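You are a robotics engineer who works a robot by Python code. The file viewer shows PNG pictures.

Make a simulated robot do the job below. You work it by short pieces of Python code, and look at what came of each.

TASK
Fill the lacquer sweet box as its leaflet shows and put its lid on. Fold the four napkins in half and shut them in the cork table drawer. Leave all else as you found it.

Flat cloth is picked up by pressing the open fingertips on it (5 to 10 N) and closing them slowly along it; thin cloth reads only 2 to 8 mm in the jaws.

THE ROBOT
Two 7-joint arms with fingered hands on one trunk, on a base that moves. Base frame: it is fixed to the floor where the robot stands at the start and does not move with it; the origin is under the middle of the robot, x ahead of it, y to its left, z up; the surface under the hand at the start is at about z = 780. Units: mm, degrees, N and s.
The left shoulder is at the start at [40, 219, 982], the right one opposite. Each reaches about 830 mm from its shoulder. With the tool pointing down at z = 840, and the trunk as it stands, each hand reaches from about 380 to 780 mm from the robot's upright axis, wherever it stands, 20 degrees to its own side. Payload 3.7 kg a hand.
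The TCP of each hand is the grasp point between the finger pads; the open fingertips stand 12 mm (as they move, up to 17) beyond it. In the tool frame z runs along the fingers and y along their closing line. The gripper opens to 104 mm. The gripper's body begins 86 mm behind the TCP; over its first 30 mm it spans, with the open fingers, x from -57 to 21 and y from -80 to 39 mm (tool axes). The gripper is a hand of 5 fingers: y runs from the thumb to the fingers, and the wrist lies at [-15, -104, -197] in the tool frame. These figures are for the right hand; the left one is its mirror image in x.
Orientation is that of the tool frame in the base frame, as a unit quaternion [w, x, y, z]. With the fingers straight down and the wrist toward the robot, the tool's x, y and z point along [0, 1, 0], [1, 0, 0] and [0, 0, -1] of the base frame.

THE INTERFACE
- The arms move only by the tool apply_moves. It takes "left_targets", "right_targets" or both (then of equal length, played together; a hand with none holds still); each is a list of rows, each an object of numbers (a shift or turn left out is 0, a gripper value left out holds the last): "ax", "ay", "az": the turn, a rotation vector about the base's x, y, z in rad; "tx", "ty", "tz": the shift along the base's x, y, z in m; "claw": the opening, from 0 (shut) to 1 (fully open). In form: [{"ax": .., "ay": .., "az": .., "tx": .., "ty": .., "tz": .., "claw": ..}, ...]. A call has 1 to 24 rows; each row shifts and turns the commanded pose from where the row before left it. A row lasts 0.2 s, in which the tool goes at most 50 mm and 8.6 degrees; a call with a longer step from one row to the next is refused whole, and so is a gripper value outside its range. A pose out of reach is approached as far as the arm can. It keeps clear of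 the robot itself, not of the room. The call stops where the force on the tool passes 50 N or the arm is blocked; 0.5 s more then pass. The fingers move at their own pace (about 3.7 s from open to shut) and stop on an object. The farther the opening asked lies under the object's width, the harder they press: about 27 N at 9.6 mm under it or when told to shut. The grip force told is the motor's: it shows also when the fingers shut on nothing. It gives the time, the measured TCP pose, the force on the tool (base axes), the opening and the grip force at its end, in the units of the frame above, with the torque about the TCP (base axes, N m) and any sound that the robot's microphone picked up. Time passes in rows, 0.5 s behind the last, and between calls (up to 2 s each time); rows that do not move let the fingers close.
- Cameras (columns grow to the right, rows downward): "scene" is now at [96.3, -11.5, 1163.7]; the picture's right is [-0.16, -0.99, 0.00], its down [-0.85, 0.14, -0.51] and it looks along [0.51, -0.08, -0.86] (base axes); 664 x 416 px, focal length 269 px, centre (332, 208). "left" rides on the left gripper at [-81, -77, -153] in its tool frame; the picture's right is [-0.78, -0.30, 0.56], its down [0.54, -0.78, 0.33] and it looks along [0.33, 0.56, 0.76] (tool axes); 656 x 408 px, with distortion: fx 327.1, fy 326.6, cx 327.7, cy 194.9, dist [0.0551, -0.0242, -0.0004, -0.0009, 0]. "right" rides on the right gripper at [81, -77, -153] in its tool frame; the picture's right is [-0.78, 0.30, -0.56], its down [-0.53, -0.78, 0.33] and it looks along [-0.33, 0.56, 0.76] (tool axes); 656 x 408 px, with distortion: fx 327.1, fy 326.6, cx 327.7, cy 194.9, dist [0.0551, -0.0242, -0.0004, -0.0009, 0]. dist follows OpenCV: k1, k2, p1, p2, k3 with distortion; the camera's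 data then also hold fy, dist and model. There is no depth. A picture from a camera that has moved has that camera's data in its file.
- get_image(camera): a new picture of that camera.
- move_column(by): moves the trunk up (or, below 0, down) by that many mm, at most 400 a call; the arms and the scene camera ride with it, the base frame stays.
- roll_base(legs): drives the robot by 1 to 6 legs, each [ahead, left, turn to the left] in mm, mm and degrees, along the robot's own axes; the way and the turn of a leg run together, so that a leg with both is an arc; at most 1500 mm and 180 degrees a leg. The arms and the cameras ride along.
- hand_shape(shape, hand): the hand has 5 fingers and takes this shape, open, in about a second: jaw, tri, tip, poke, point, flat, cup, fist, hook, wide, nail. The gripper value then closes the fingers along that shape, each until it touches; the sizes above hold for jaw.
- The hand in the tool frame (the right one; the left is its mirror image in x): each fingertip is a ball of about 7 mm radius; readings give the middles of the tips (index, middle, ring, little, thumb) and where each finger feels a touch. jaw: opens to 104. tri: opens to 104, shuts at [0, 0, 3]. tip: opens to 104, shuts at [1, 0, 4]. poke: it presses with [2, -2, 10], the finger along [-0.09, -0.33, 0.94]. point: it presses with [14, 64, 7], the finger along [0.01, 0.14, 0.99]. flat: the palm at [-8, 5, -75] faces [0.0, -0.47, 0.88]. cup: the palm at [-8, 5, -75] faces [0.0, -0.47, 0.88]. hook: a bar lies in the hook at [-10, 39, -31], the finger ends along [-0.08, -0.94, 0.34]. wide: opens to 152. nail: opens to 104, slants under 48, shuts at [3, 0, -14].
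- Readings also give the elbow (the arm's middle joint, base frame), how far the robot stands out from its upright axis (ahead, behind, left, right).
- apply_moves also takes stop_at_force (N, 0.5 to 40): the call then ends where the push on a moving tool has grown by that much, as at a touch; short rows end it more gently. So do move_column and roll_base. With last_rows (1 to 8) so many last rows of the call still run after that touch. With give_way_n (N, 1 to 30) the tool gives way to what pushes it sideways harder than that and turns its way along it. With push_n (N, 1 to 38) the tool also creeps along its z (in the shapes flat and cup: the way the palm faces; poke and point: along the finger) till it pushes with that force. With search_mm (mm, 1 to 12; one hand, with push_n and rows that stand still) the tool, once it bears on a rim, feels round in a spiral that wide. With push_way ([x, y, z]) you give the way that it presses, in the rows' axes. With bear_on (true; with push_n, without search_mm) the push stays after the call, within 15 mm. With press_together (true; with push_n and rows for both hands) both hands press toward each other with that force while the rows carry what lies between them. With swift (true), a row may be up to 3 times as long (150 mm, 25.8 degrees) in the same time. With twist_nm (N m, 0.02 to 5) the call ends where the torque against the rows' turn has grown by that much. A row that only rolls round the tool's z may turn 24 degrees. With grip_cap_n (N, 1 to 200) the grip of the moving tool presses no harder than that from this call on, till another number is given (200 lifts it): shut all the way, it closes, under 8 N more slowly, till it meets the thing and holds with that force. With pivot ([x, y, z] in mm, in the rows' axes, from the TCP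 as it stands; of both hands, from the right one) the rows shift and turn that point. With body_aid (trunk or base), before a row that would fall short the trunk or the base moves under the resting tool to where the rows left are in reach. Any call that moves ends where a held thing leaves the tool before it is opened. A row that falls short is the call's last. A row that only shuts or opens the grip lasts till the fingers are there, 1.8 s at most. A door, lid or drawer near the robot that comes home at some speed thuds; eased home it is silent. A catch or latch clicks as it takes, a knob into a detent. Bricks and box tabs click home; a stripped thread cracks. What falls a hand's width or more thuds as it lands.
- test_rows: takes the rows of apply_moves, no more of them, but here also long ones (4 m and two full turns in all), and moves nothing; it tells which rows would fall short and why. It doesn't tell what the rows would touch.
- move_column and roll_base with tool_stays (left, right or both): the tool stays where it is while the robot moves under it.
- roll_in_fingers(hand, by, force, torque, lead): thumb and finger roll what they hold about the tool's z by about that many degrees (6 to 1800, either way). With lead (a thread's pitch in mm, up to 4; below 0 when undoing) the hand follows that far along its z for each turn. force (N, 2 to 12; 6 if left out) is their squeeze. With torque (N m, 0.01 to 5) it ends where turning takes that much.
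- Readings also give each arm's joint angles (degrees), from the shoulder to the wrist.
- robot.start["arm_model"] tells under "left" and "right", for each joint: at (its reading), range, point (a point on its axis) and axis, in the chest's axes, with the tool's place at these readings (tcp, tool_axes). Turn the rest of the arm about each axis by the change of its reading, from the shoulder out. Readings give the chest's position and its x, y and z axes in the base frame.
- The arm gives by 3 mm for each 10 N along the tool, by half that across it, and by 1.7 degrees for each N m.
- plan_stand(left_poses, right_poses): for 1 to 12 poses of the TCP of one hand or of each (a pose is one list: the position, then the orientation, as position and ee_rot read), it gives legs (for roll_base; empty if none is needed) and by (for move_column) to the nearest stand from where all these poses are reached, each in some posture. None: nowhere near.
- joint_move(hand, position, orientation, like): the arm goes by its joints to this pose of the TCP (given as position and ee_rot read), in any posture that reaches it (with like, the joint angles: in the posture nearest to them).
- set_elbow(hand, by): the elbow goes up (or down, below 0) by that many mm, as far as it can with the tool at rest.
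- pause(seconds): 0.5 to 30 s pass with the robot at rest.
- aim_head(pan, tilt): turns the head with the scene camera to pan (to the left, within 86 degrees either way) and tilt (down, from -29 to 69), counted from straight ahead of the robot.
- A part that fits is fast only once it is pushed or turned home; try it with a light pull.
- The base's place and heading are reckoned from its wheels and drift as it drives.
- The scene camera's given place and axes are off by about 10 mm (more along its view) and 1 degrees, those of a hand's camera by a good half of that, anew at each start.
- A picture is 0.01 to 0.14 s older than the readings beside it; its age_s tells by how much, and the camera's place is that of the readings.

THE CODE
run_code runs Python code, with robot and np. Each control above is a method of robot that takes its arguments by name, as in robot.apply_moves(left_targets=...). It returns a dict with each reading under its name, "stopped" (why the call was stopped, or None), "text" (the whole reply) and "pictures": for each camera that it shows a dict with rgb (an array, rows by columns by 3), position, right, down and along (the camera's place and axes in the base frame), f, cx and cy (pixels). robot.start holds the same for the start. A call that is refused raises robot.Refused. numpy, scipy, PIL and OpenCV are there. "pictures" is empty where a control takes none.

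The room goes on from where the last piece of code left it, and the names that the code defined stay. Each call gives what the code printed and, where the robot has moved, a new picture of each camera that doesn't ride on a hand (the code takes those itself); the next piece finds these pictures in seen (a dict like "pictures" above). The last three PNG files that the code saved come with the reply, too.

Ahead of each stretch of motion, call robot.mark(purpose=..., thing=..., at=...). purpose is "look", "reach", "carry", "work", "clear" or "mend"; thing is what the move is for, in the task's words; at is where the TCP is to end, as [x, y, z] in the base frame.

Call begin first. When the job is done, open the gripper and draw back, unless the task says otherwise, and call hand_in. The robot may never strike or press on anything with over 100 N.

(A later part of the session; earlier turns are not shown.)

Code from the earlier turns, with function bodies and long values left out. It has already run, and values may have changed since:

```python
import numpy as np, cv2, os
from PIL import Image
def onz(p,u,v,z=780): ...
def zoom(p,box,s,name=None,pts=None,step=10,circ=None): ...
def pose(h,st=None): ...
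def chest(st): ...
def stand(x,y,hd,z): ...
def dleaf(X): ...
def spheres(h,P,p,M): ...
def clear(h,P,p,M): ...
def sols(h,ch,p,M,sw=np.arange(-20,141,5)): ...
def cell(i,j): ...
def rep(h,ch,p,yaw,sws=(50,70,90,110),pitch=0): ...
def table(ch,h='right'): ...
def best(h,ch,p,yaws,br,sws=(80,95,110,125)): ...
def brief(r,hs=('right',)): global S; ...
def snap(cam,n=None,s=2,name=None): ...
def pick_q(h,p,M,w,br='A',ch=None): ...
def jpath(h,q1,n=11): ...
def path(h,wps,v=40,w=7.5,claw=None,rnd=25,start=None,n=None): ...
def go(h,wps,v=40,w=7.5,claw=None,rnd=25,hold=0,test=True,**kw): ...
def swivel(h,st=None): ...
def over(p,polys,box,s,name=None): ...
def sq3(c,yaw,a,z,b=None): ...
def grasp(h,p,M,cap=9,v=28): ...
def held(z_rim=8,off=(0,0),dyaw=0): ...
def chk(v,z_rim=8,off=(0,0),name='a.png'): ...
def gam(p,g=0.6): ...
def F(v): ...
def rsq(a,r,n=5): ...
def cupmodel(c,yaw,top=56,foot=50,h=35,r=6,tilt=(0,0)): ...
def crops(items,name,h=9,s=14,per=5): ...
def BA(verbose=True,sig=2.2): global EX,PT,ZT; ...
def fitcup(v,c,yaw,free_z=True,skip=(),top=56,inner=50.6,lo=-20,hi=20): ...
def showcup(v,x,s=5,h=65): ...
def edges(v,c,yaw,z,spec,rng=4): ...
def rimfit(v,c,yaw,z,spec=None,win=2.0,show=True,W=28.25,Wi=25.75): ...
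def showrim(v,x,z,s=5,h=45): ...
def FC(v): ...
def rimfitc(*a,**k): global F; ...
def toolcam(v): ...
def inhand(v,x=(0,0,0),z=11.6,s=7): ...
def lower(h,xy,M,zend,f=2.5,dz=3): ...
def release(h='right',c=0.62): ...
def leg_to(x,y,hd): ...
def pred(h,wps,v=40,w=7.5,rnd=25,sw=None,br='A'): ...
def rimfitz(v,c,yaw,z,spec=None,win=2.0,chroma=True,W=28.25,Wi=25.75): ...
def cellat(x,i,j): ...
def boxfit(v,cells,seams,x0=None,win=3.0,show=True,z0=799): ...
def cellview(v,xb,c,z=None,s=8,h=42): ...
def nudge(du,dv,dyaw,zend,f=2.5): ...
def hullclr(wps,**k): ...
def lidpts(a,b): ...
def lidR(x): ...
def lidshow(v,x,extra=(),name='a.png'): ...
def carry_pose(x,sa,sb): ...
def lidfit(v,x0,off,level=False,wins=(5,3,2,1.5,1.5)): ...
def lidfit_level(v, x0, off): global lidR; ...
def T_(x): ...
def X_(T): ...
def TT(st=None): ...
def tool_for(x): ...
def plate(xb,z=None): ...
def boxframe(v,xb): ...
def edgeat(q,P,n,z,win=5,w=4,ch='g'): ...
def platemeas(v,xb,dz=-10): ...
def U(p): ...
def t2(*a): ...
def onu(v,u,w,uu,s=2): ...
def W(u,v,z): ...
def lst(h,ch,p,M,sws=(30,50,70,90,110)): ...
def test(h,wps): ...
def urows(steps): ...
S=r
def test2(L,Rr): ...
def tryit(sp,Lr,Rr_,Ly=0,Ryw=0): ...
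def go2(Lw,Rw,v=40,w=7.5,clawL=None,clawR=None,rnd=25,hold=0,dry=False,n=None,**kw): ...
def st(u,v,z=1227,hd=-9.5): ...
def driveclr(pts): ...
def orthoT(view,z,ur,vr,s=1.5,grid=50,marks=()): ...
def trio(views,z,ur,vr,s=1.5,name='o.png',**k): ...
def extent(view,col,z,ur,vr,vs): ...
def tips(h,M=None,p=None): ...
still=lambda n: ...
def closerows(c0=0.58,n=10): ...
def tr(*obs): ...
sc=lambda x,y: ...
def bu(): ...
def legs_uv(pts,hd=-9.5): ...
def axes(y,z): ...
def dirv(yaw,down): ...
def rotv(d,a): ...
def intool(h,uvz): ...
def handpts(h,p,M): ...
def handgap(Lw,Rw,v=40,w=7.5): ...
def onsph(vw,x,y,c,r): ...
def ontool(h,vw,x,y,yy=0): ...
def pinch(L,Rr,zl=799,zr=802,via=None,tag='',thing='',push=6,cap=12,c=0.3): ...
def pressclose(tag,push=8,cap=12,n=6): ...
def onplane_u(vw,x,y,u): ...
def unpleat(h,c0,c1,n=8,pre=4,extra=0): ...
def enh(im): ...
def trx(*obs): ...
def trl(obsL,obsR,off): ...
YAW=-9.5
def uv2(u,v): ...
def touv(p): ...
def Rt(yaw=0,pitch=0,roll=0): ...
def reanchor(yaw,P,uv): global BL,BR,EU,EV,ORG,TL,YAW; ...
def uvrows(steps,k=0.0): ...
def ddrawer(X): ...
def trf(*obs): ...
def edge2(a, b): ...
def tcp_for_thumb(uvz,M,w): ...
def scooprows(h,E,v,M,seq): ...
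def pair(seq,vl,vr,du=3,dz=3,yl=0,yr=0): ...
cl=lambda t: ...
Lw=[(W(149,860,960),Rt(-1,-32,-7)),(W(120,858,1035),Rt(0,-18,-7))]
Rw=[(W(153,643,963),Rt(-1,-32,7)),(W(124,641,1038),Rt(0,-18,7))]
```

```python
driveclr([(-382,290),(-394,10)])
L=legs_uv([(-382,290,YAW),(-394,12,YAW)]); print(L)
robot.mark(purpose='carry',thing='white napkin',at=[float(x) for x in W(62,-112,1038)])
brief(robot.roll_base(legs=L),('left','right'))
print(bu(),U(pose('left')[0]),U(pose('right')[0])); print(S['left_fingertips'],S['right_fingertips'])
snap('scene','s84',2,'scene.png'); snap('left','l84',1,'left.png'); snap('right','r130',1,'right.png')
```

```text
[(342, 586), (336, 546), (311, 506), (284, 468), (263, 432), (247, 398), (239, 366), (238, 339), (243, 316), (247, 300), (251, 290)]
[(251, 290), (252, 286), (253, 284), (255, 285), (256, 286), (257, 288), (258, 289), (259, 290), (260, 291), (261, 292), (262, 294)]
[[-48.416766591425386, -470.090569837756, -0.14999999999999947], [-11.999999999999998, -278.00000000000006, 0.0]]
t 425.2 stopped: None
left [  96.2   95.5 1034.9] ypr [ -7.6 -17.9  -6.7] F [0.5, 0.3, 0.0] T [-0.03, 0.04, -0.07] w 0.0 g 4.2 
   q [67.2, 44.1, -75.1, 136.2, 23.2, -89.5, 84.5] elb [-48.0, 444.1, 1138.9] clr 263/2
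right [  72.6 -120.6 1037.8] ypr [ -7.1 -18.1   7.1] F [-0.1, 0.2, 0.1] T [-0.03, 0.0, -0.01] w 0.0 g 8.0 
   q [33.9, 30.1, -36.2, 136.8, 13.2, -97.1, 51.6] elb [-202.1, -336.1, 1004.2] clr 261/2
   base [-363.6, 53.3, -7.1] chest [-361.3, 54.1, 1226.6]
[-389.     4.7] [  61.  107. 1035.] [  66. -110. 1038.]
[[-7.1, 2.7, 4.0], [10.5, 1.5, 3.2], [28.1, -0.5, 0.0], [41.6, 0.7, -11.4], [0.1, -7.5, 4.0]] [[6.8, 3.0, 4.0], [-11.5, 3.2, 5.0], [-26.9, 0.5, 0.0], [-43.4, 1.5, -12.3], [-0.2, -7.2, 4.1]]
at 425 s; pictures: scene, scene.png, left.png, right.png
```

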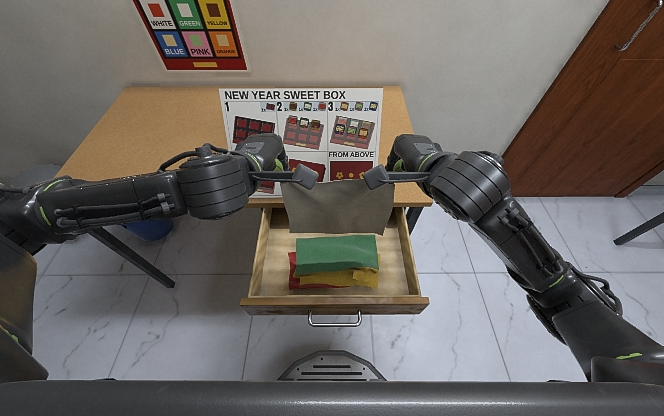

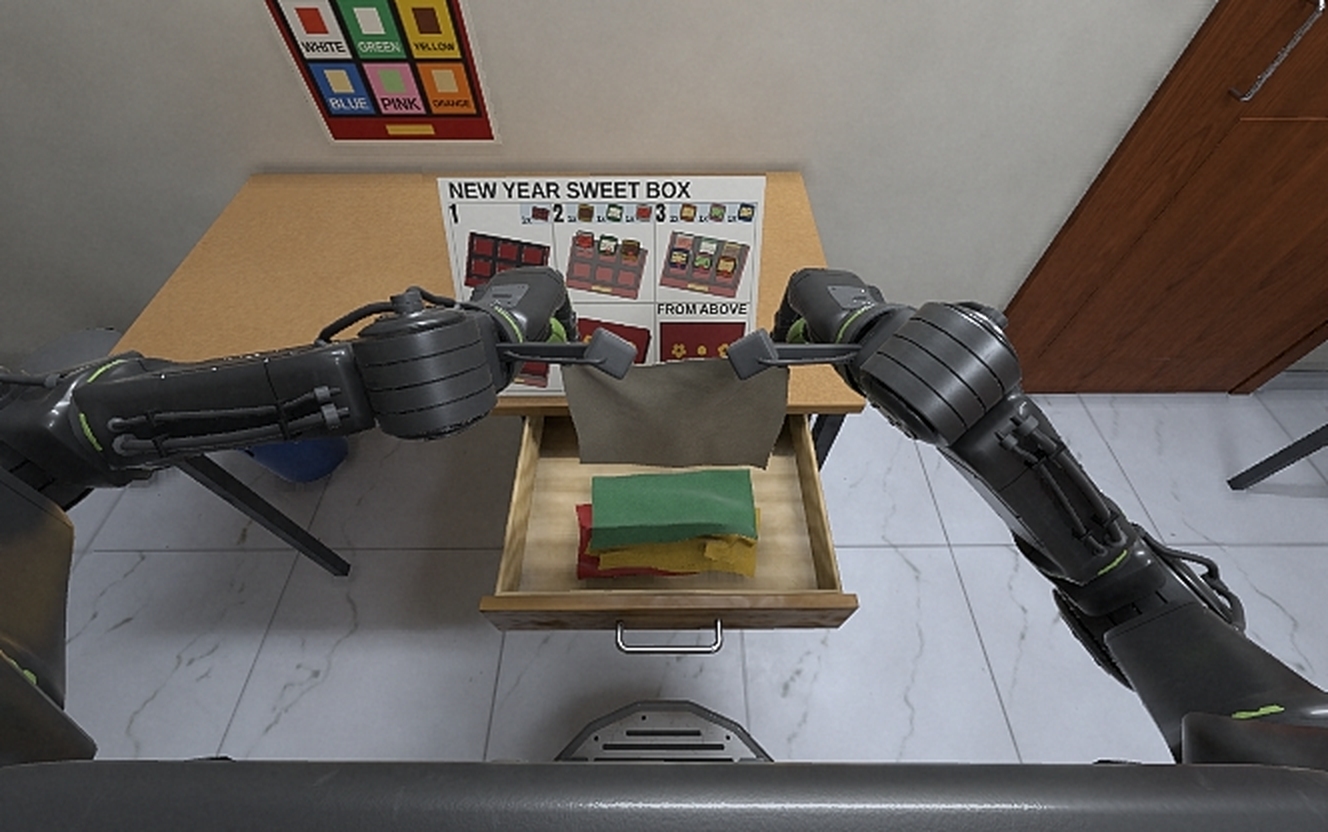

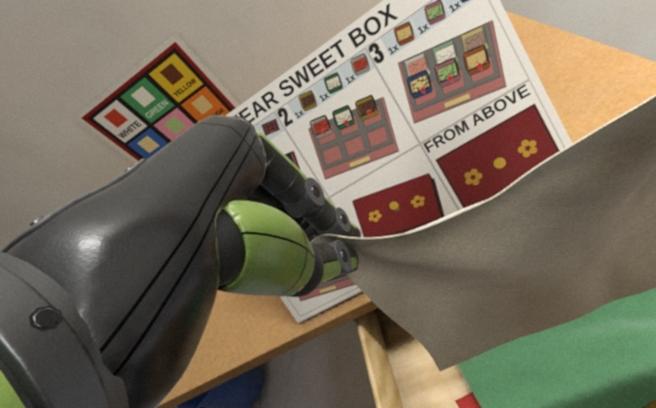

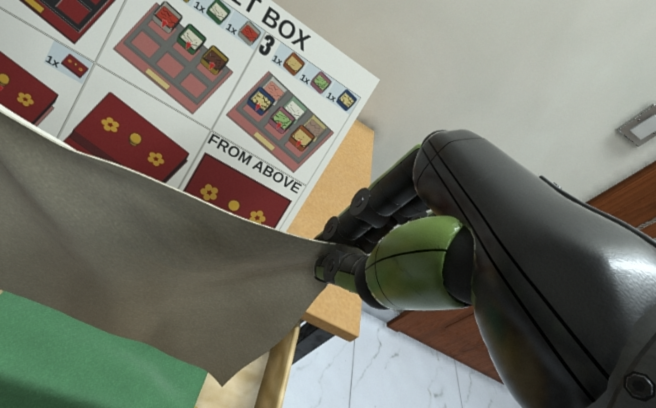

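```python
trio(['s84'],685,(-120,220),(-260,260),2.2,name='o.png')
p=F('s84')
print('table edge',U(onz(p,255,203.5,781)),U(onz(p,420,203,781)),'corner',U(onz(p,432,203,781)),'front top',U(onz(p,240.5,304.5,757)),U(onz(p,429,303.5,757)))
for vw,x,y in (('l84',440,369),('r130',222,386)):
    print(vw,[U(onz(F(vw),x,y,z)).tolist() for z in (800,810,820)])
```

```text
table edge [184. 239. 781.] [ 194. -255.  781.] corner [ 195. -291.  781.] front top [-105.  227.  757.] [ -95. -232.  757.]
l84 [[69.0, 124.0, 800.0], [65.0, 122.0, 810.0], [62.0, 120.0, 820.0]]
r130 [[67.0, -132.0, 800.0], [64.0, -130.0, 810.0], [60.0, -127.0, 820.0]]
at 425 s; pictures: o.png
```

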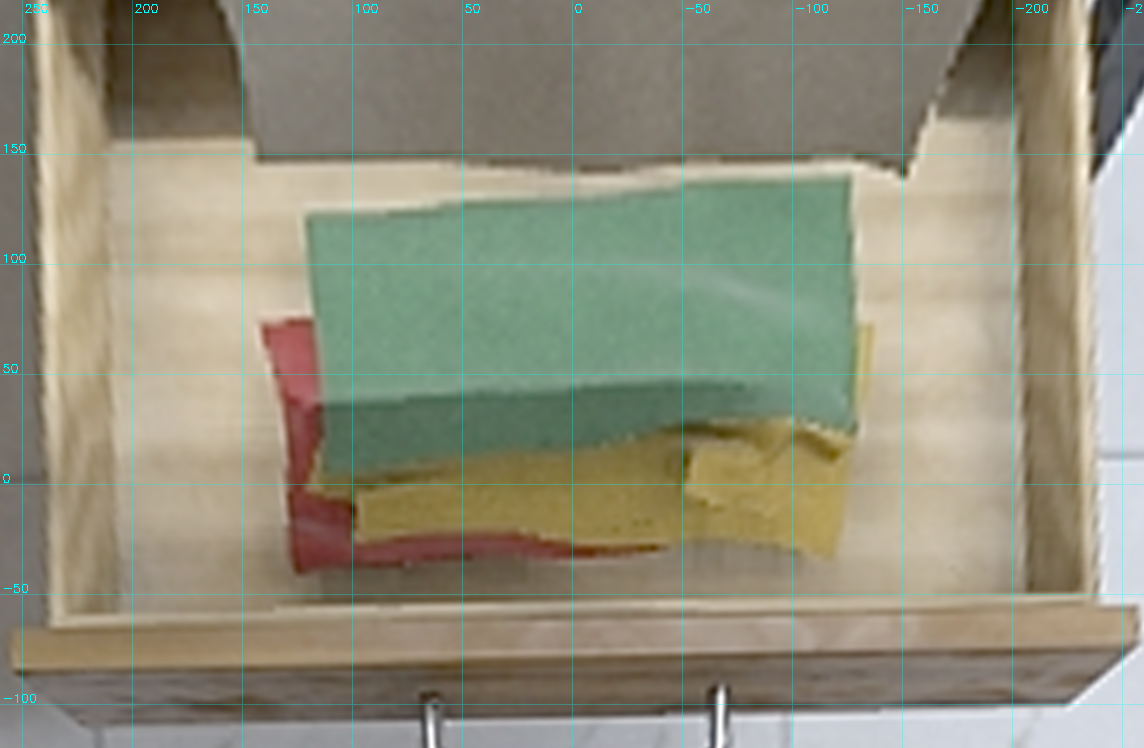

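```python
Lw,Rw=pair([(22,957,-18),(26,924,-18),(108,842,-15)],106,-110,du=8,dz=1)
robot.mark(purpose='work',thing='white napkin',at=[float(x) for x in W(55,-110,706)])
go2(Lw,Rw,v=15,w=4,rnd=15,hold=1)
snap('scene','s85',0); snap('left','l85',1,'left.png'); snap('right','r131',1,'right.png')
trio(['s85'],688,(-120,220),(-260,260),2.2,name='o.png')
print(S['left_fingertips'],S['right_fingertips'])
```

```text
rows 18 min cam dist 93 every row is in reach
t 429.3 stopped: None
left [142.8  88.9 842.2] ypr [ -7.7 -14.9  -7.1] F [0.4, 0.0, 0.1] T [0.01, 0.03, -0.03] w 0.0 g 4.7 
   q [52.0, 39.4, -87.9, 109.0, 1.4, -63.6, 91.9] elb [-71.2, 426.0, 1070.1] clr 122/2
right [ 121.7 -126.   843.3] ypr [ -7.4 -15.    6.8] F [-0.1, 0.4, 0.3] T [-0.04, 0.02, -0.03] w 0.0 g 8.0 
   q [19.8, 30.0, -44.4, 108.9, -1.1, -61.8, 56.2] elb [-261.9, -326.9, 967.9] clr 117/2
   left joints allow a turn about the tool's z of : [350.0, -110.0]
   right joints allow a turn about the tool's z of : [90.0, -60.0]
   base [-363.6, 53.2, -7.1] chest [-360.7, 54.8, 1227.3]
[[-7.1, 2.7, 4.0], [11.1, 2.2, 5.1], [28.1, -0.5, 0.0], [41.6, 0.7, -11.4], [0.1, -7.5, 4.0]] [[6.8, 3.0, 4.0], [-11.5, 3.2, 5.0], [-26.9, 0.5, 0.0], [-43.4, 1.5, -12.3], [-0.2, -7.2, 4.1]]
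at 430 s; pictures: scene, left.png, right.png, o.png
```

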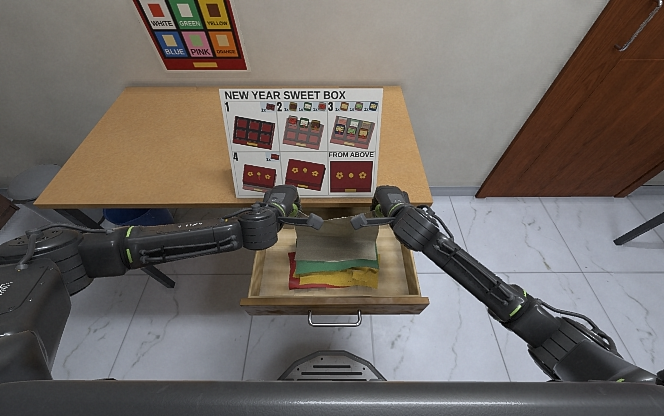

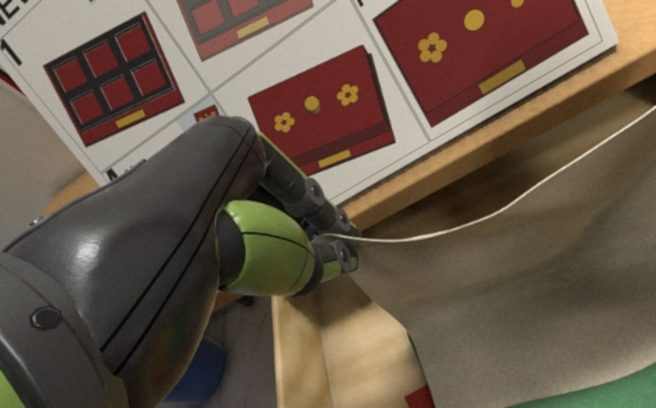

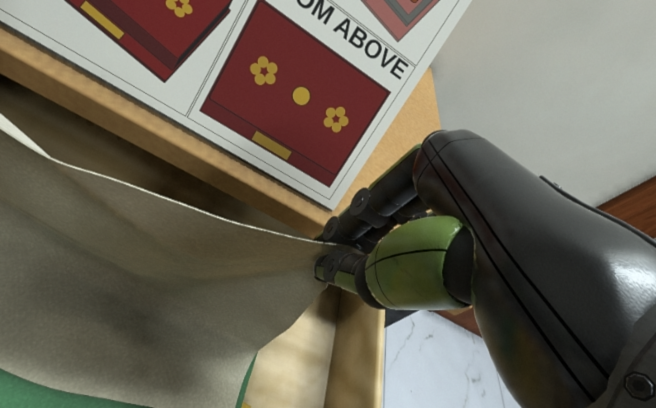

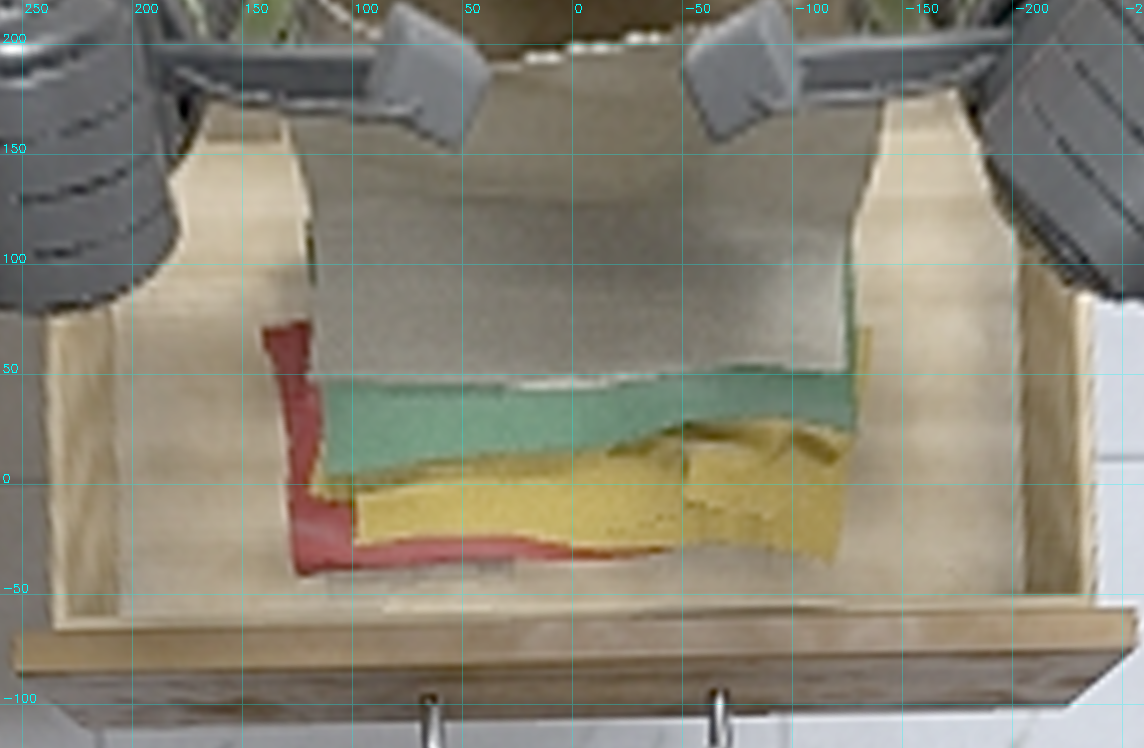

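```python
Lw=[(W(155,106,806),Rt(0,-15,-7)),(W(154,106,796),Rt(0,-15,-7)),(W(130,106,782),Rt(0,-20,-7)),(W(100,105,757),Rt(0,-24,-7)),(W(80,104,732),Rt(0,-26,-7))]
Rw=[(W(165,-110,808),Rt(0,-15,7)),(W(164,-110,798),Rt(0,-15,7)),(W(140,-110,784),Rt(0,-20,7)),(W(109,-110,759),Rt(0,-24,7)),(W(88,-110,734),Rt(0,-26,7))]
go2(Lw,Rw,v=12,w=4,rnd=8,hold=1)
snap('scene','s86',0); snap('left','l86',1,'left.png'); snap('right','r132',1,'right.png')
trio(['s86'],688,(-120,220),(-260,260),2.2,name='o.png')
print(S['left_fingertips'],S['right_fingertips'])
```

```text
rows 17 min cam dist 91 every row is in reach
t 433.3 stopped: None
left [114.3  90.2 731.8] ypr [ -7.5 -25.8  -7. ] F [0.9, 0.1, 0.2] T [0.02, 0.09, -0.06] w 0.0 g 4.1 
   q [33.7, 33.3, -89.0, 92.5, -34.6, -57.4, 110.4] elb [-123.8, 403.9, 998.0] clr 115/2
right [  94.6 -123.4  733.9] ypr [ -7.6 -26.    7.1] F [0.0, 0.4, 0.4] T [-0.04, 0.04, -0.04] w 0.0 g 8.6 
   q [2.6, 22.7, -40.2, 92.8, -37.6, -35.0, 74.4] elb [-337.1, -281.0, 931.0] clr 108/2
   left joints allow a turn about the tool's z of : [320.0, -150.0]
   right joints allow a turn about the tool's z of : [60.0, -320.0]
   base [-363.6, 53.2, -7.1] chest [-361.7, 54.7, 1227.2]
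[[-7.1, 2.7, 4.0], [11.1, 2.3, 3.7], [28.1, -0.5, 0.0], [41.6, 0.7, -11.4], [0.1, -7.5, 4.0]] [[6.8, 3.0, 4.0], [-11.5, 3.2, 5.0], [-26.9, 0.5, 0.0], [-43.4, 1.5, -12.3], [-0.2, -7.2, 4.1]]
at 433 s; pictures: scene, left.png, right.png, o.png
```

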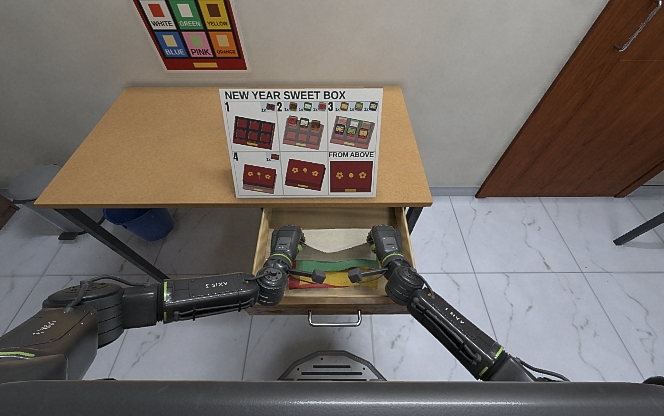

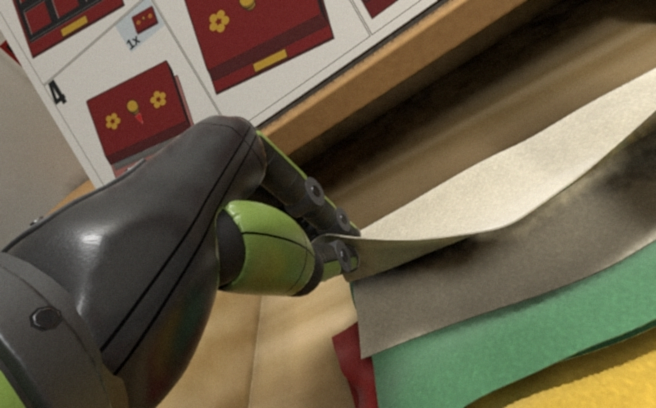

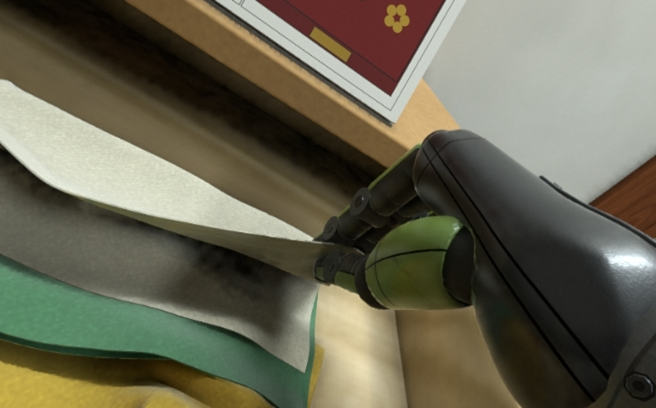

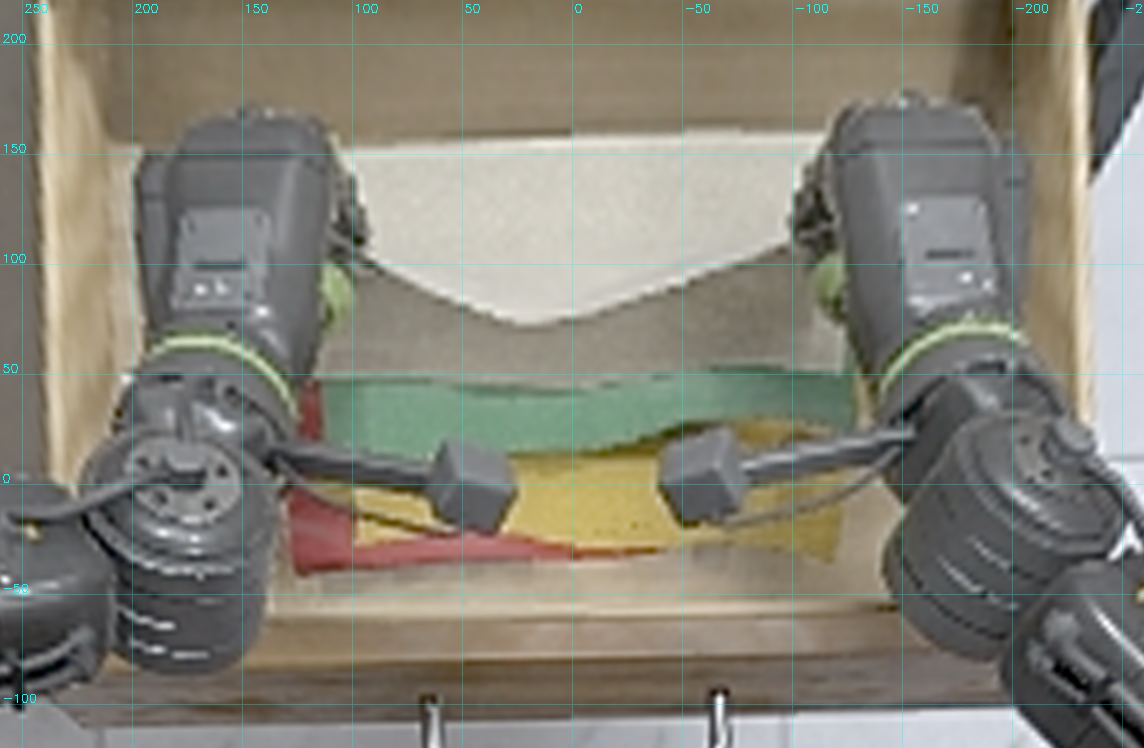

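```python
for vw,x,y in (('l86',361,358),('r132',304,374)):
    print(vw,[U(onz(F(vw),x,y,z)).tolist() for z in (676,682,688,694)])
print(U(pose('left')[0]),U(pose('right')[0]))
zoom(F('s86'),(285,240,395,295),12,'z2.png')
print(trf(('l86',361,358),('s85',295.8,259.6)),trf(('r132',304,374),('s85',375.7,260)))
```

```text
l86 [[47.0, 125.0, 676.0], [43.0, 122.0, 682.0], [39.0, 120.0, 688.0], [35.0, 117.0, 694.0]]
r132 [[54.0, -131.0, 676.0], [51.0, -128.0, 682.0], [47.0, -125.0, 688.0], [43.0, -122.0, 694.0]]
[ 80. 104. 732.] [  88. -110.  734.]
(array([ 41.3, 115.9, 692.3]), [4.9, 4.9]) (array([  46.9, -123.1,  691.3]), [1.9, 1.9])
at 433 s; pictures: z2.png
```

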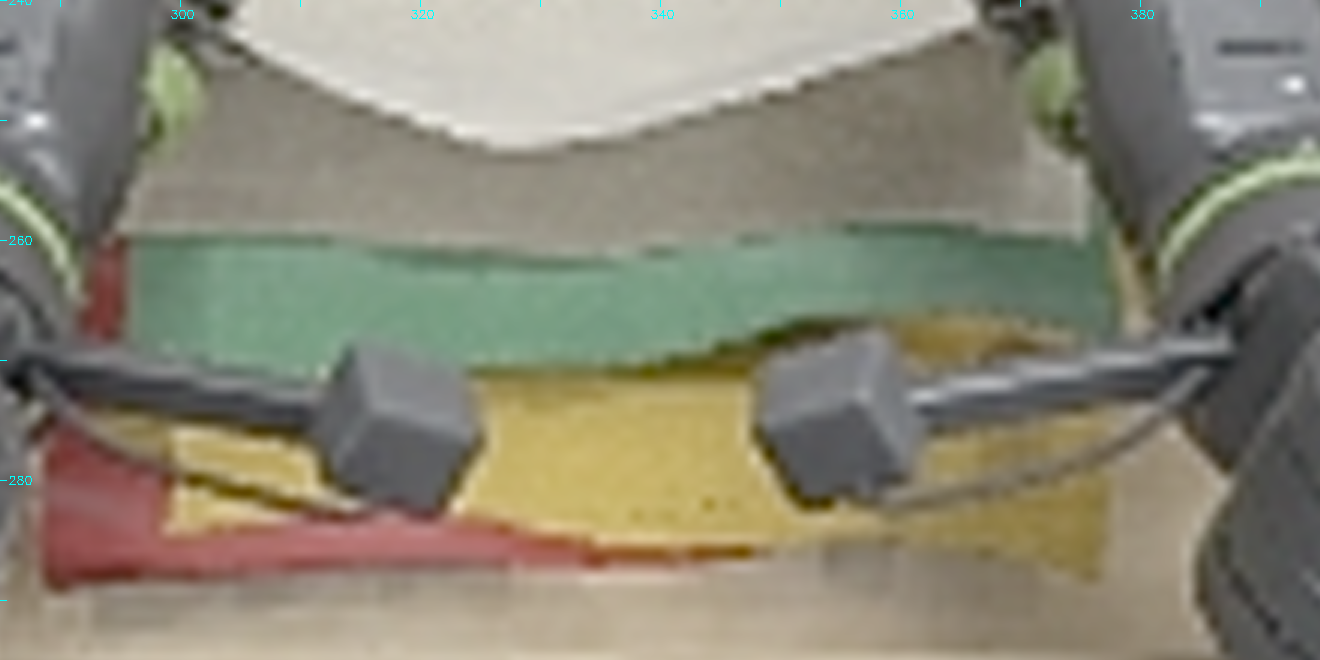

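```python
Lw=[(W(65,104,713),Rt(0,-27,-7)),(W(57,104,702),Rt(0,-27,-7))]
Rw=[(W(75,-111,716),Rt(0,-27,7)),(W(68,-111,705),Rt(0,-27,7))]
go2(Lw,Rw,v=9,w=4,rnd=6,hold=1)
snap('scene','s87',0); snap('left','l87',1,'left.png'); snap('right','r133',1,'right.png')
trio(['s87'],688,(-120,220),(-260,260),2.2,name='o.png')
```

```text
rows 7 min cam dist 91 every row is in reach
t 435.1 stopped: None
left [ 91.8  93.3 702. ] ypr [ -7.5 -27.   -7. ] F [0.9, 0.0, -0.1] T [0.01, 0.06, -0.04] w 0.0 g 4.3 
   q [30.1, 31.7, -91.0, 88.4, -41.8, -58.2, 116.4] elb [-138.0, 398.0, 985.0] clr 140/2
right [  74.4 -120.7  705. ] ypr [ -7.4 -27.    7. ] F [0.0, 0.4, 0.4] T [-0.04, 0.04, -0.03] w 0.0 g 8.4 
   q [-2.2, 19.6, -37.0, 88.8, -48.9, -29.7, 80.8] elb [-359.1, -261.9, 924.0] clr 130/2
   left joints allow a turn about the tool's z of : [110.0, -150.0]
   right joints allow a turn about the tool's z of : [60.0, -320.0]
   base [-363.6, 53.3, -7.1] chest [-362.0, 54.7, 1226.6]
at 435 s; pictures: scene, left.png, right.png, o.png
```

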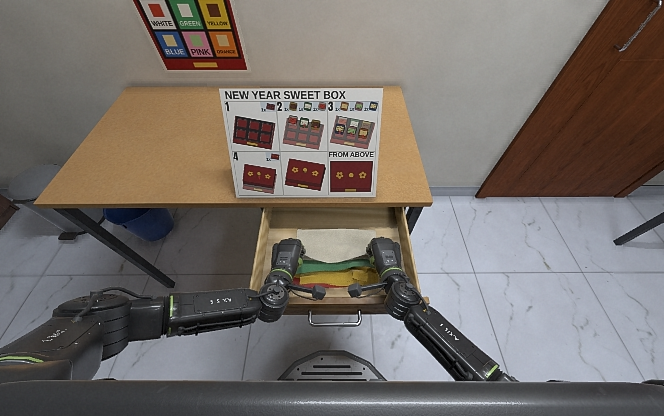

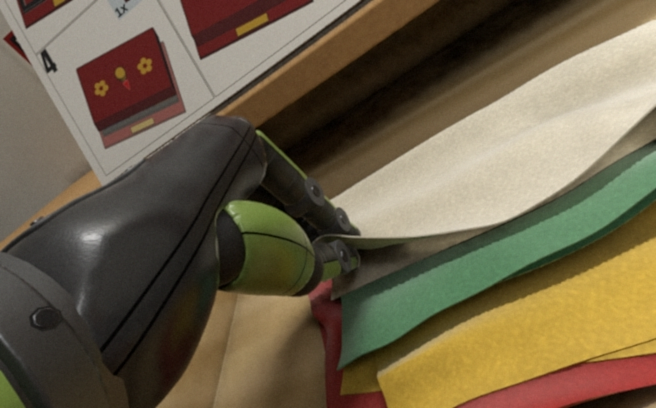

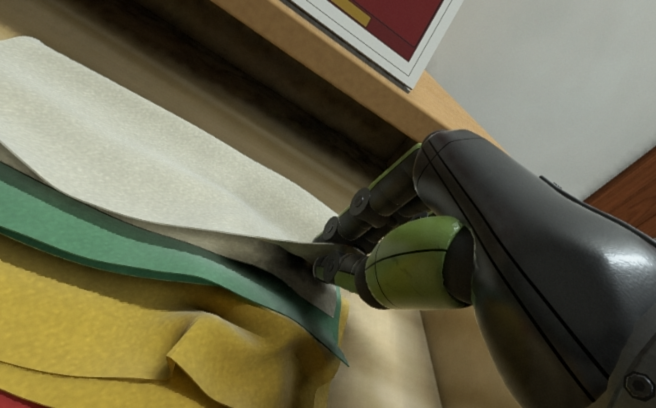

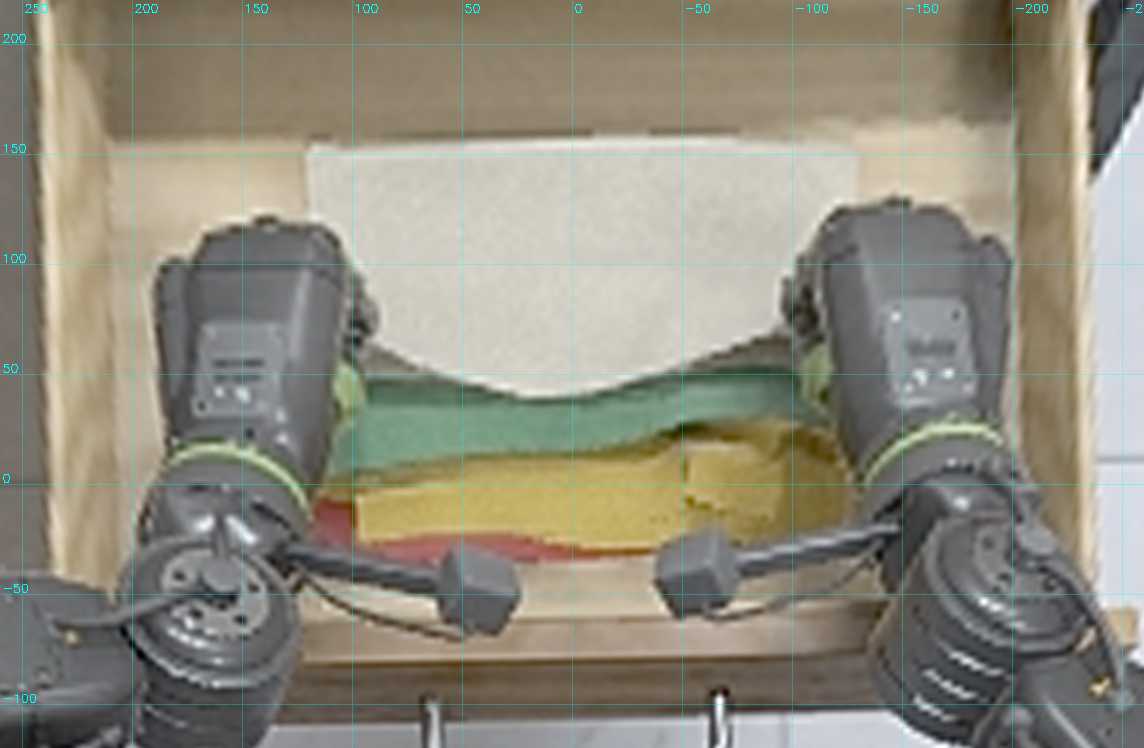

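```python
robot.mark(purpose='clear',thing='white napkin',at=[float(x) for x in W(25,-135,835)])
op=[dict(tz=0.001,claw=0.3) for _ in range(6)]
brief(robot.apply_moves(left_targets=op,right_targets=op),('left','right'))
Lw=[(W(48,104,720),Rt(0,-26,-7)),(W(42,106,748),Rt(0,-26,-7)),(W(20,135,835),Rt(0,-24,-7))]
Rw=[(W(59,-111,723),Rt(0,-26,7)),(W(52,-113,751),Rt(0,-26,7)),(W(25,-135,835),Rt(0,-26,7))]
go2(Lw,Rw,v=18,w=4,rnd=8)
snap('scene','s88',0); snap('left','l88',1,'left.png'); snap('right','r134',1,'right.png')
trio(['s88'],688,(-120,220),(-260,260),2.2,name='o.png')
```

```text
t 436.7 stopped: None
left [ 91.8  93.2 707.5] ypr [ -7.5 -27.   -7. ] F [0.6, 0.1, -0.2] T [0.0, 0.02, -0.04] w 29.2 g 0.2 
   q [30.3, 32.2, -90.8, 89.8, -41.2, -58.6, 115.5] elb [-137.9, 400.9, 986.1] clr 140/2
right [  74.5 -121.6  710.9] ypr [ -7.4 -27.    7. ] F [0.0, 0.3, 0.4] T [-0.02, 0.01, -0.03] w 31.1 g 0.1 
   q [-2.1, 20.3, -37.3, 90.2, -47.3, -30.6, 79.6] elb [-359.1, -266.0, 925.1] clr 129/2
   left joints allow a turn about the tool's z of : [320.0, -150.0]
   right joints allow a turn about the tool's z of : [60.0, -320.0]
   base [-363.6, 53.2, -7.1] chest [-362.1, 54.7, 1226.6]
rows 9 min cam dist 92 every row is in reach
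t 438.9 stopped: None
left [ 58.8 128.6 835.8] ypr [ -7.3 -24.6  -7.1] F [1.0, 0.1, 0.0] T [0.0, 0.08, -0.06] w 29.2 g 0.1 
   q [36.0, 48.4, -89.1, 122.9, -26.7, -70.0, 100.5] elb [-135.9, 473.0, 1046.1] clr 201/2
right [  27.7 -139.3  835.1] ypr [ -7.9 -26.1   7. ] F [-0.1, 0.3, 0.3] T [-0.03, 0.01, -0.03] w 31.1 g 0.1 
   q [-5.6, 35.4, -38.5, 122.6, -27.7, -51.1, 66.7] elb [-382.8, -339.0, 962.0] clr 200/2
   left joints allow a turn about the tool's z of : [330.0, -100.0]
   right joints allow a turn about the tool's z of : [70.0, -100.0]
   base [-363.6, 53.2, -7.1] chest [-362.5, 54.9, 1227.1]
at 439 s; pictures: scene, left.png, right.png, o.png
```

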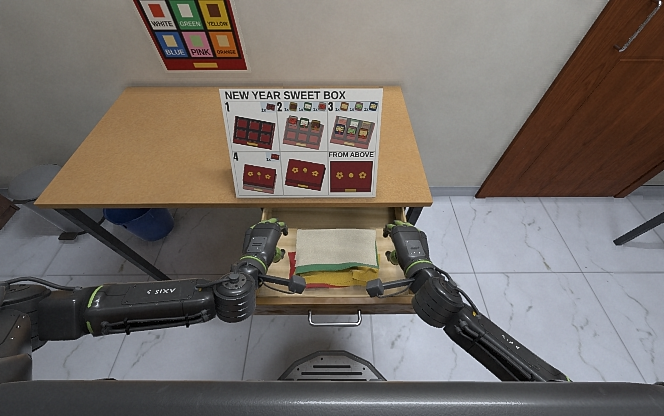

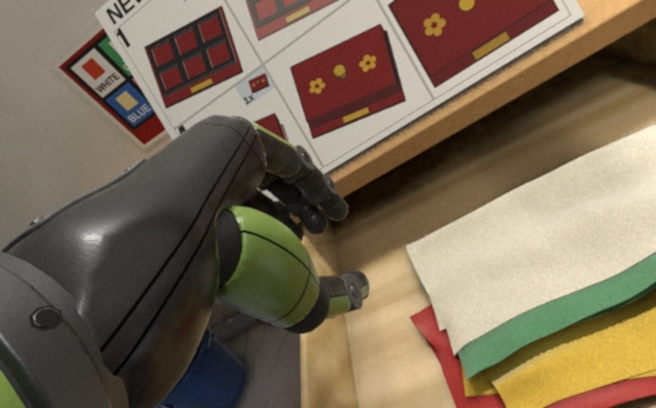

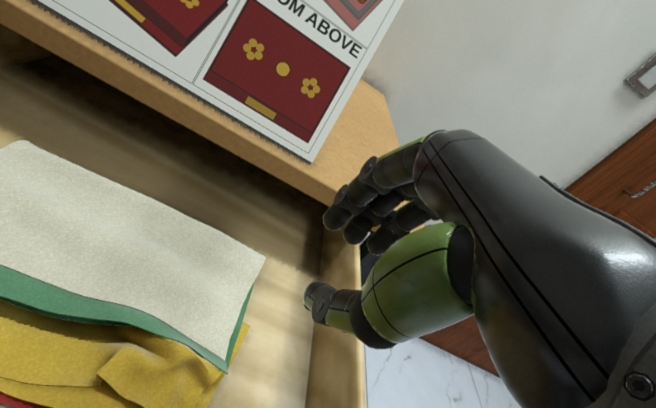

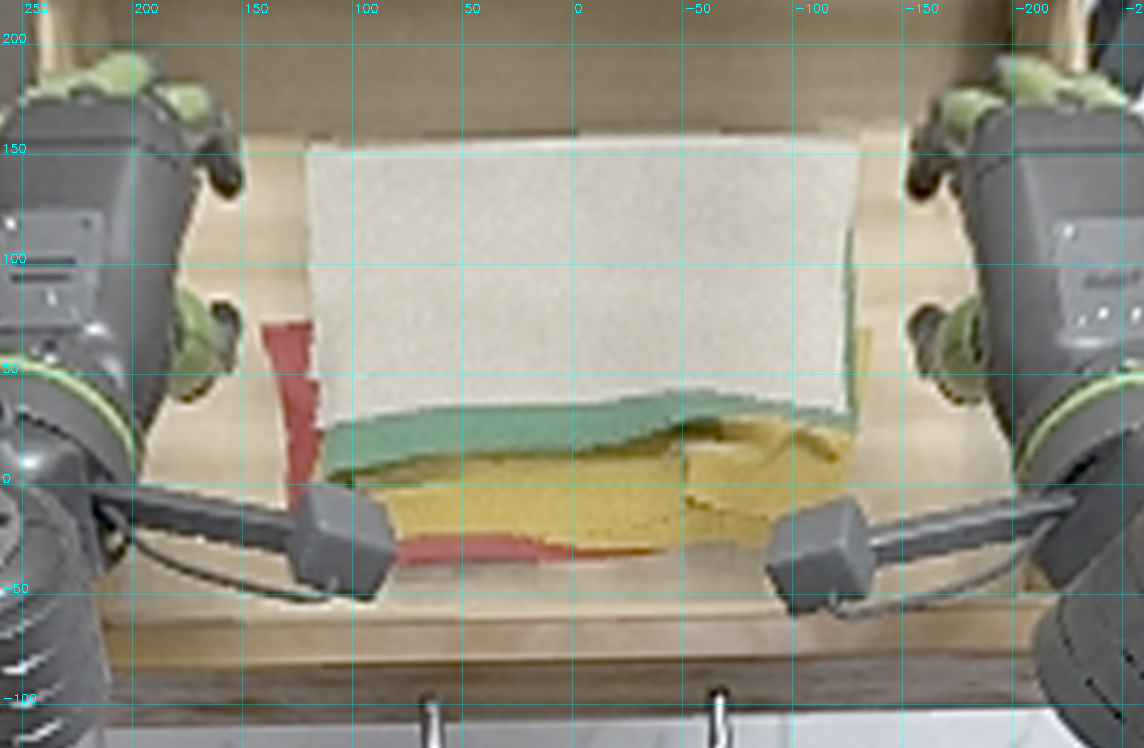

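```python
p=F('s84')
zoom(p,(230,280,440,340),6,'z1.png')
print('stack top near', trf(('l88',455,358),('s88',296.2,266.5)), trf(('r134',228,363),('s88',376,266)))
print(swivel('right'))
for yaw,pit in ((10,-28),(10,-35),(0,-30),(15,-35)):
    for u in (-126,-40,60,172):
        M=Rt(yaw,pit,0); P_=W(u,-180,726)
        print(yaw,pit,u,[(int(s[0]),'A' if s[1][5]<0 else 'B',int(s[2])) for s in sols('right',chest(S),P_,M,np.arange(10,90,15)) if s[1][0]>-70])
```

```text
stack top near (array([ 79.8, 133.2, 563.9]), [3.9, 3.9]) (array([   7.1, -118.6,  734.4]), [5.0, 5.0])
40.87227054157969
10 -28 -126 [(10, 'B', 17), (10, 'A', 17), (25, 'B', 20), (25, 'A', 20), (40, 'B', 21), (40, 'A', 21), (55, 'B', 25), (55, 'A', 25), (70, 'B', 32), (70, 'A', 32), (70, 'B', 3), (70, 'A', 3), (85, 'B', 33), (85, 'A', 33), (85, 'B', 11), (85, 'A', 11)]
10 -28 -40 [(10, 'B', 22), (10, 'A', 27), (25, 'B', 4), (25, 'A', 35), (40, 'B', 37), (40, 'A', 37), (55, 'B', 37), (55, 'A', 37), (55, 'B', 1), (55, 'A', 1), (70, 'B', 37), (70, 'A', 37), (70, 'B', 0), (70, 'A', 0), (85, 'B', 37), (85, 'A', 37)]
10 -28 60 [(10, 'B', 7), (10, 'A', 29), (25, 'A', 39), (40, 'B', 16), (40, 'A', 48), (55, 'B', 28), (55, 'A', 48), (70, 'B', 32), (70, 'A', 48), (85, 'B', 31), (85, 'A', 48)]
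10 -28 172 [(10, 'B', 9), (10, 'A', 29), (25, 'A', 37), (40, 'B', 3), (40, 'A', 45), (55, 'B', 18), (55, 'A', 52), (70, 'B', 24), (70, 'A', 57), (85, 'B', 25), (85, 'A', 60)]
10 -35 -126 [(10, 'B', 10), (10, 'A', 10), (25, 'B', 20), (25, 'A', 20), (40, 'B', 20), (55, 'B', 22), (55, 'A', 22), (70, 'B', 27), (70, 'A', 27), (85, 'B', 35), (85, 'A', 35), (85, 'B', 8), (85, 'A', 8)]
10 -35 -40 [(10, 'B', 26), (10, 'A', 26), (25, 'B', 34), (25, 'A', 32), (40, 'B', 37), (40, 'A', 37), (55, 'B', 42), (55, 'A', 42), (55, 'B', 0), (55, 'A', 0), (70, 'B', 42), (70, 'A', 42), (70, 'B', 2), (70, 'A', 2), (85, 'B', 42), (85, 'A', 42)]
10 -35 60 [(10, 'B', 28), (10, 'A', 28), (25, 'B', 33), (25, 'A', 38), (40, 'B', 48), (40, 'A', 48), (55, 'B', 52), (55, 'A', 52), (70, 'B', 51), (70, 'A', 52), (85, 'B', 46), (85, 'A', 51)]
10 -35 172 [(10, 'B', 28), (10, 'A', 28), (25, 'B', 9), (25, 'A', 37), (40, 'B', 44), (40, 'A', 44), (55, 'B', 50), (55, 'A', 51), (70, 'B', 47), (70, 'A', 54), (85, 'B', 42), (85, 'A', 45)]
0 -30 -126 [(10, 'B', 26), (10, 'A', 26), (25, 'B', 34), (25, 'A', 34), (25, 'B', 3), (25, 'A', 3), (40, 'B', 34), (40, 'A', 34), (40, 'B', 9), (40, 'A', 9), (55, 'B', 34), (55, 'A', 34), (70, 'B', 32), (70, 'A', 32), (85, 'B', 21), (85, 'A', 21)]
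0 -30 -40 [(10, 'B', 34), (10, 'A', 34), (25, 'B', 38), (25, 'A', 38), (40, 'B', 38), (40, 'A', 38), (55, 'B', 38), (55, 'A', 38), (55, 'B', 0), (55, 'A', 0), (70, 'B', 38), (70, 'A', 38), (85, 'B', 36), (85, 'A', 38)]
0 -30 60 [(10, 'B', 21), (10, 'A', 31), (25, 'B', 33), (25, 'A', 41), (40, 'B', 36), (40, 'A', 48), (55, 'B', 35), (55, 'A', 48), (70, 'B', 32), (70, 'A', 48), (85, 'B', 28), (85, 'A', 48)]
0 -30 172 [(10, 'B', 11), (10, 'A', 28), (25, 'B', 23), (25, 'A', 37), (40, 'B', 27), (40, 'A', 44), (55, 'B', 27), (55, 'A', 51), (70, 'B', 25), (70, 'A', 55), (85, 'B', 21), (85, 'A', 57)]
15 -35 -126 [(10, 'B', 1), (10, 'A', 1), (25, 'B', 11), (25, 'A', 11), (40, 'B', 21), (40, 'A', 21), (55, 'B', 20), (55, 'A', 6), (70, 'B', 22), (70, 'A', 15), (85, 'B', 27), (85, 'A', 27)]
15 -35 -40 [(10, 'B', 22), (10, 'A', 22), (25, 'B', 33), (25, 'A', 33), (40, 'B', 36), (40, 'A', 25), (55, 'B', 40), (55, 'A', 40), (70, 'B', 42), (70, 'A', 42), (70, 'B', 7), (70, 'A', 7), (85, 'B', 42), (85, 'A', 42)]
15 -35 60 [(10, 'B', 27), (10, 'A', 27), (25, 'B', 37), (25, 'A', 37), (40, 'B', 47), (40, 'A', 47), (55, 'B', 53), (55, 'A', 53), (70, 'B', 53), (70, 'A', 53), (85, 'B', 53), (85, 'A', 49)]
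15 -35 172 [(10, 'B', 29), (10, 'A', 29), (25, 'B', 37), (25, 'A', 37), (40, 'B', 45), (40, 'A', 45), (55, 'B', 51), (55, 'A', 51), (70, 'B', 57), (70, 'A', 46), (85, 'B', 52), (85, 'A', 39)]
at 439 s; pictures: z1.png
```

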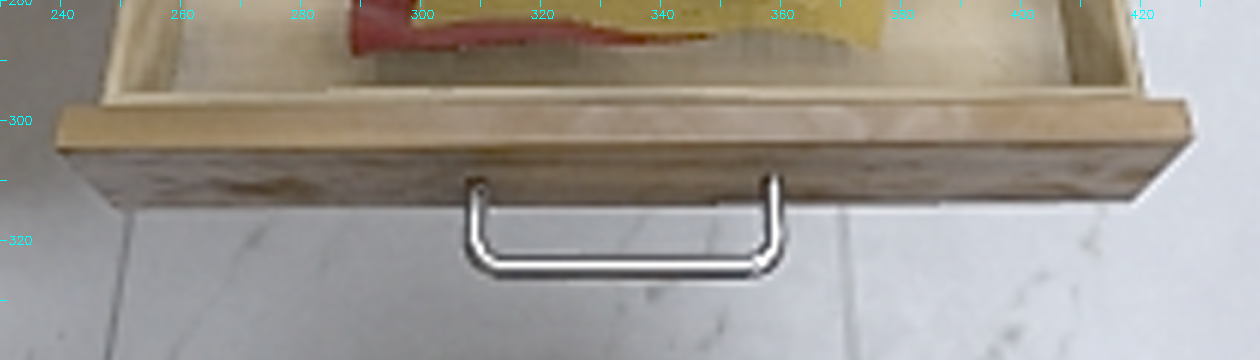

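```python
Mp=Rt(0,-32,0)
Rw=[(W(-90,-165,815),Rt(0,-28,3)),(W(-131,-175,792),Rt(0,-31,0)),(W(-131,-175,722),Mp)]
rows,ps_=path('right',Rw,35,7,claw=0.0,rnd=20)
t=robot.test_rows(right_targets=rows); print(t['text'][:300])
for (p_,M_) in ps_: print(U(p_), tips('right',M_,p_)[[1,4]].tolist(), U(p_+M_@[81,-77,-153]))
```

```text
every row is in reach
right fingertips at the last pose, as now bent (base frame): [[-109.0, -156.0, 730.0], [-111.0, -173.0, 730.0], [-115.0, -189.0, 734.0], [-121.0, -202.0, 745.0], [-149.0, -156.0, 706.0]]
[   8. -139.  832.] [[30.6, -150.2, 830.0], [-11.2, -138.6, 812.3]] [-132.  -75.  942.]
[ -24. -148.  827.] [[-1.9, -158.9, 824.7], [-43.5, -147.3, 806.4]] [-165.  -81.  934.]
[ -57. -156.  821.] [[-34.5, -167.5, 819.4], [-75.8, -156.0, 800.5]] [-198.  -86.  926.]
[ -89. -165.  813.] [[-66.5, -175.9, 812.5], [-107.5, -164.4, 793.0]] [-230.  -92.  916.]
[-118. -172.  799.] [[-95.9, -183.3, 798.9], [-136.0, -171.7, 777.6]] [-262.  -93.  894.]
[-131. -175.  773.] [[-109.4, -186.6, 773.7], [-148.9, -175.0, 751.3]] [-276.  -94.  864.]
[-131. -175.  739.] [[-109.6, -186.6, 740.0], [-148.9, -175.0, 717.3]] [-277.  -94.  829.]
[-131. -175.  722.] [[-109.6, -186.6, 723.1], [-148.9, -175.0, 700.2]] [-277.  -94.  811.]
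at 439 s; pictures: scene
```

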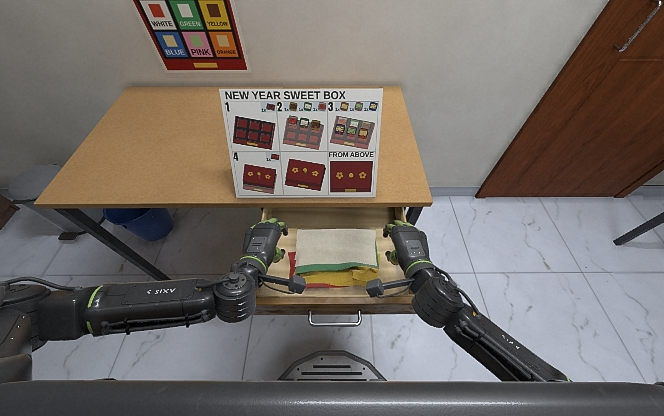

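```python
Mp=Rt(0,-30,0)
Rw=[(W(-88,-168,815),Rt(0,-28,3)),(W(-128,-178,795),Rt(0,-29,0)),(W(-128,-178,727),Mp)]
robot.mark(purpose='reach',thing='cork table drawer',at=[float(x) for x in Rw[-1][0]])
go('right',Rw,v=32,w=7,claw=0.0,rnd=18,grip_cap_n=10)
snap('scene','s89',0); snap('right','r135',1,'right.png')
print(tips('right'))
```

```text
t 441.6 stopped: None
right [-128.3 -161.9  727.1] ypr [ -7.6 -30.2   0.1] F [-0.1, 0.3, 0.4] T [-0.02, 0.02, -0.03] w 0.0 g 2.9 
   q [-34.8, 33.3, -36.3, 109.9, -82.7, -42.8, 105.2] elb [-513.0, -313.0, 995.0] clr 333/2
   right joints allow a turn about the tool's z of : [80.0, -290.0]
   base [-363.6, 53.2, -7.1] chest [-363.5, 55.1, 1227.0]
[[-120.2 -172.1  719.5]
 [-123.4 -188.5  718. ]
 [-124.2 -205.7  722.3]
 [-129.2 -220.   733.2]
 [-129.5 -177.8  715. ]]
at 442 s; pictures: scene, right.png
```

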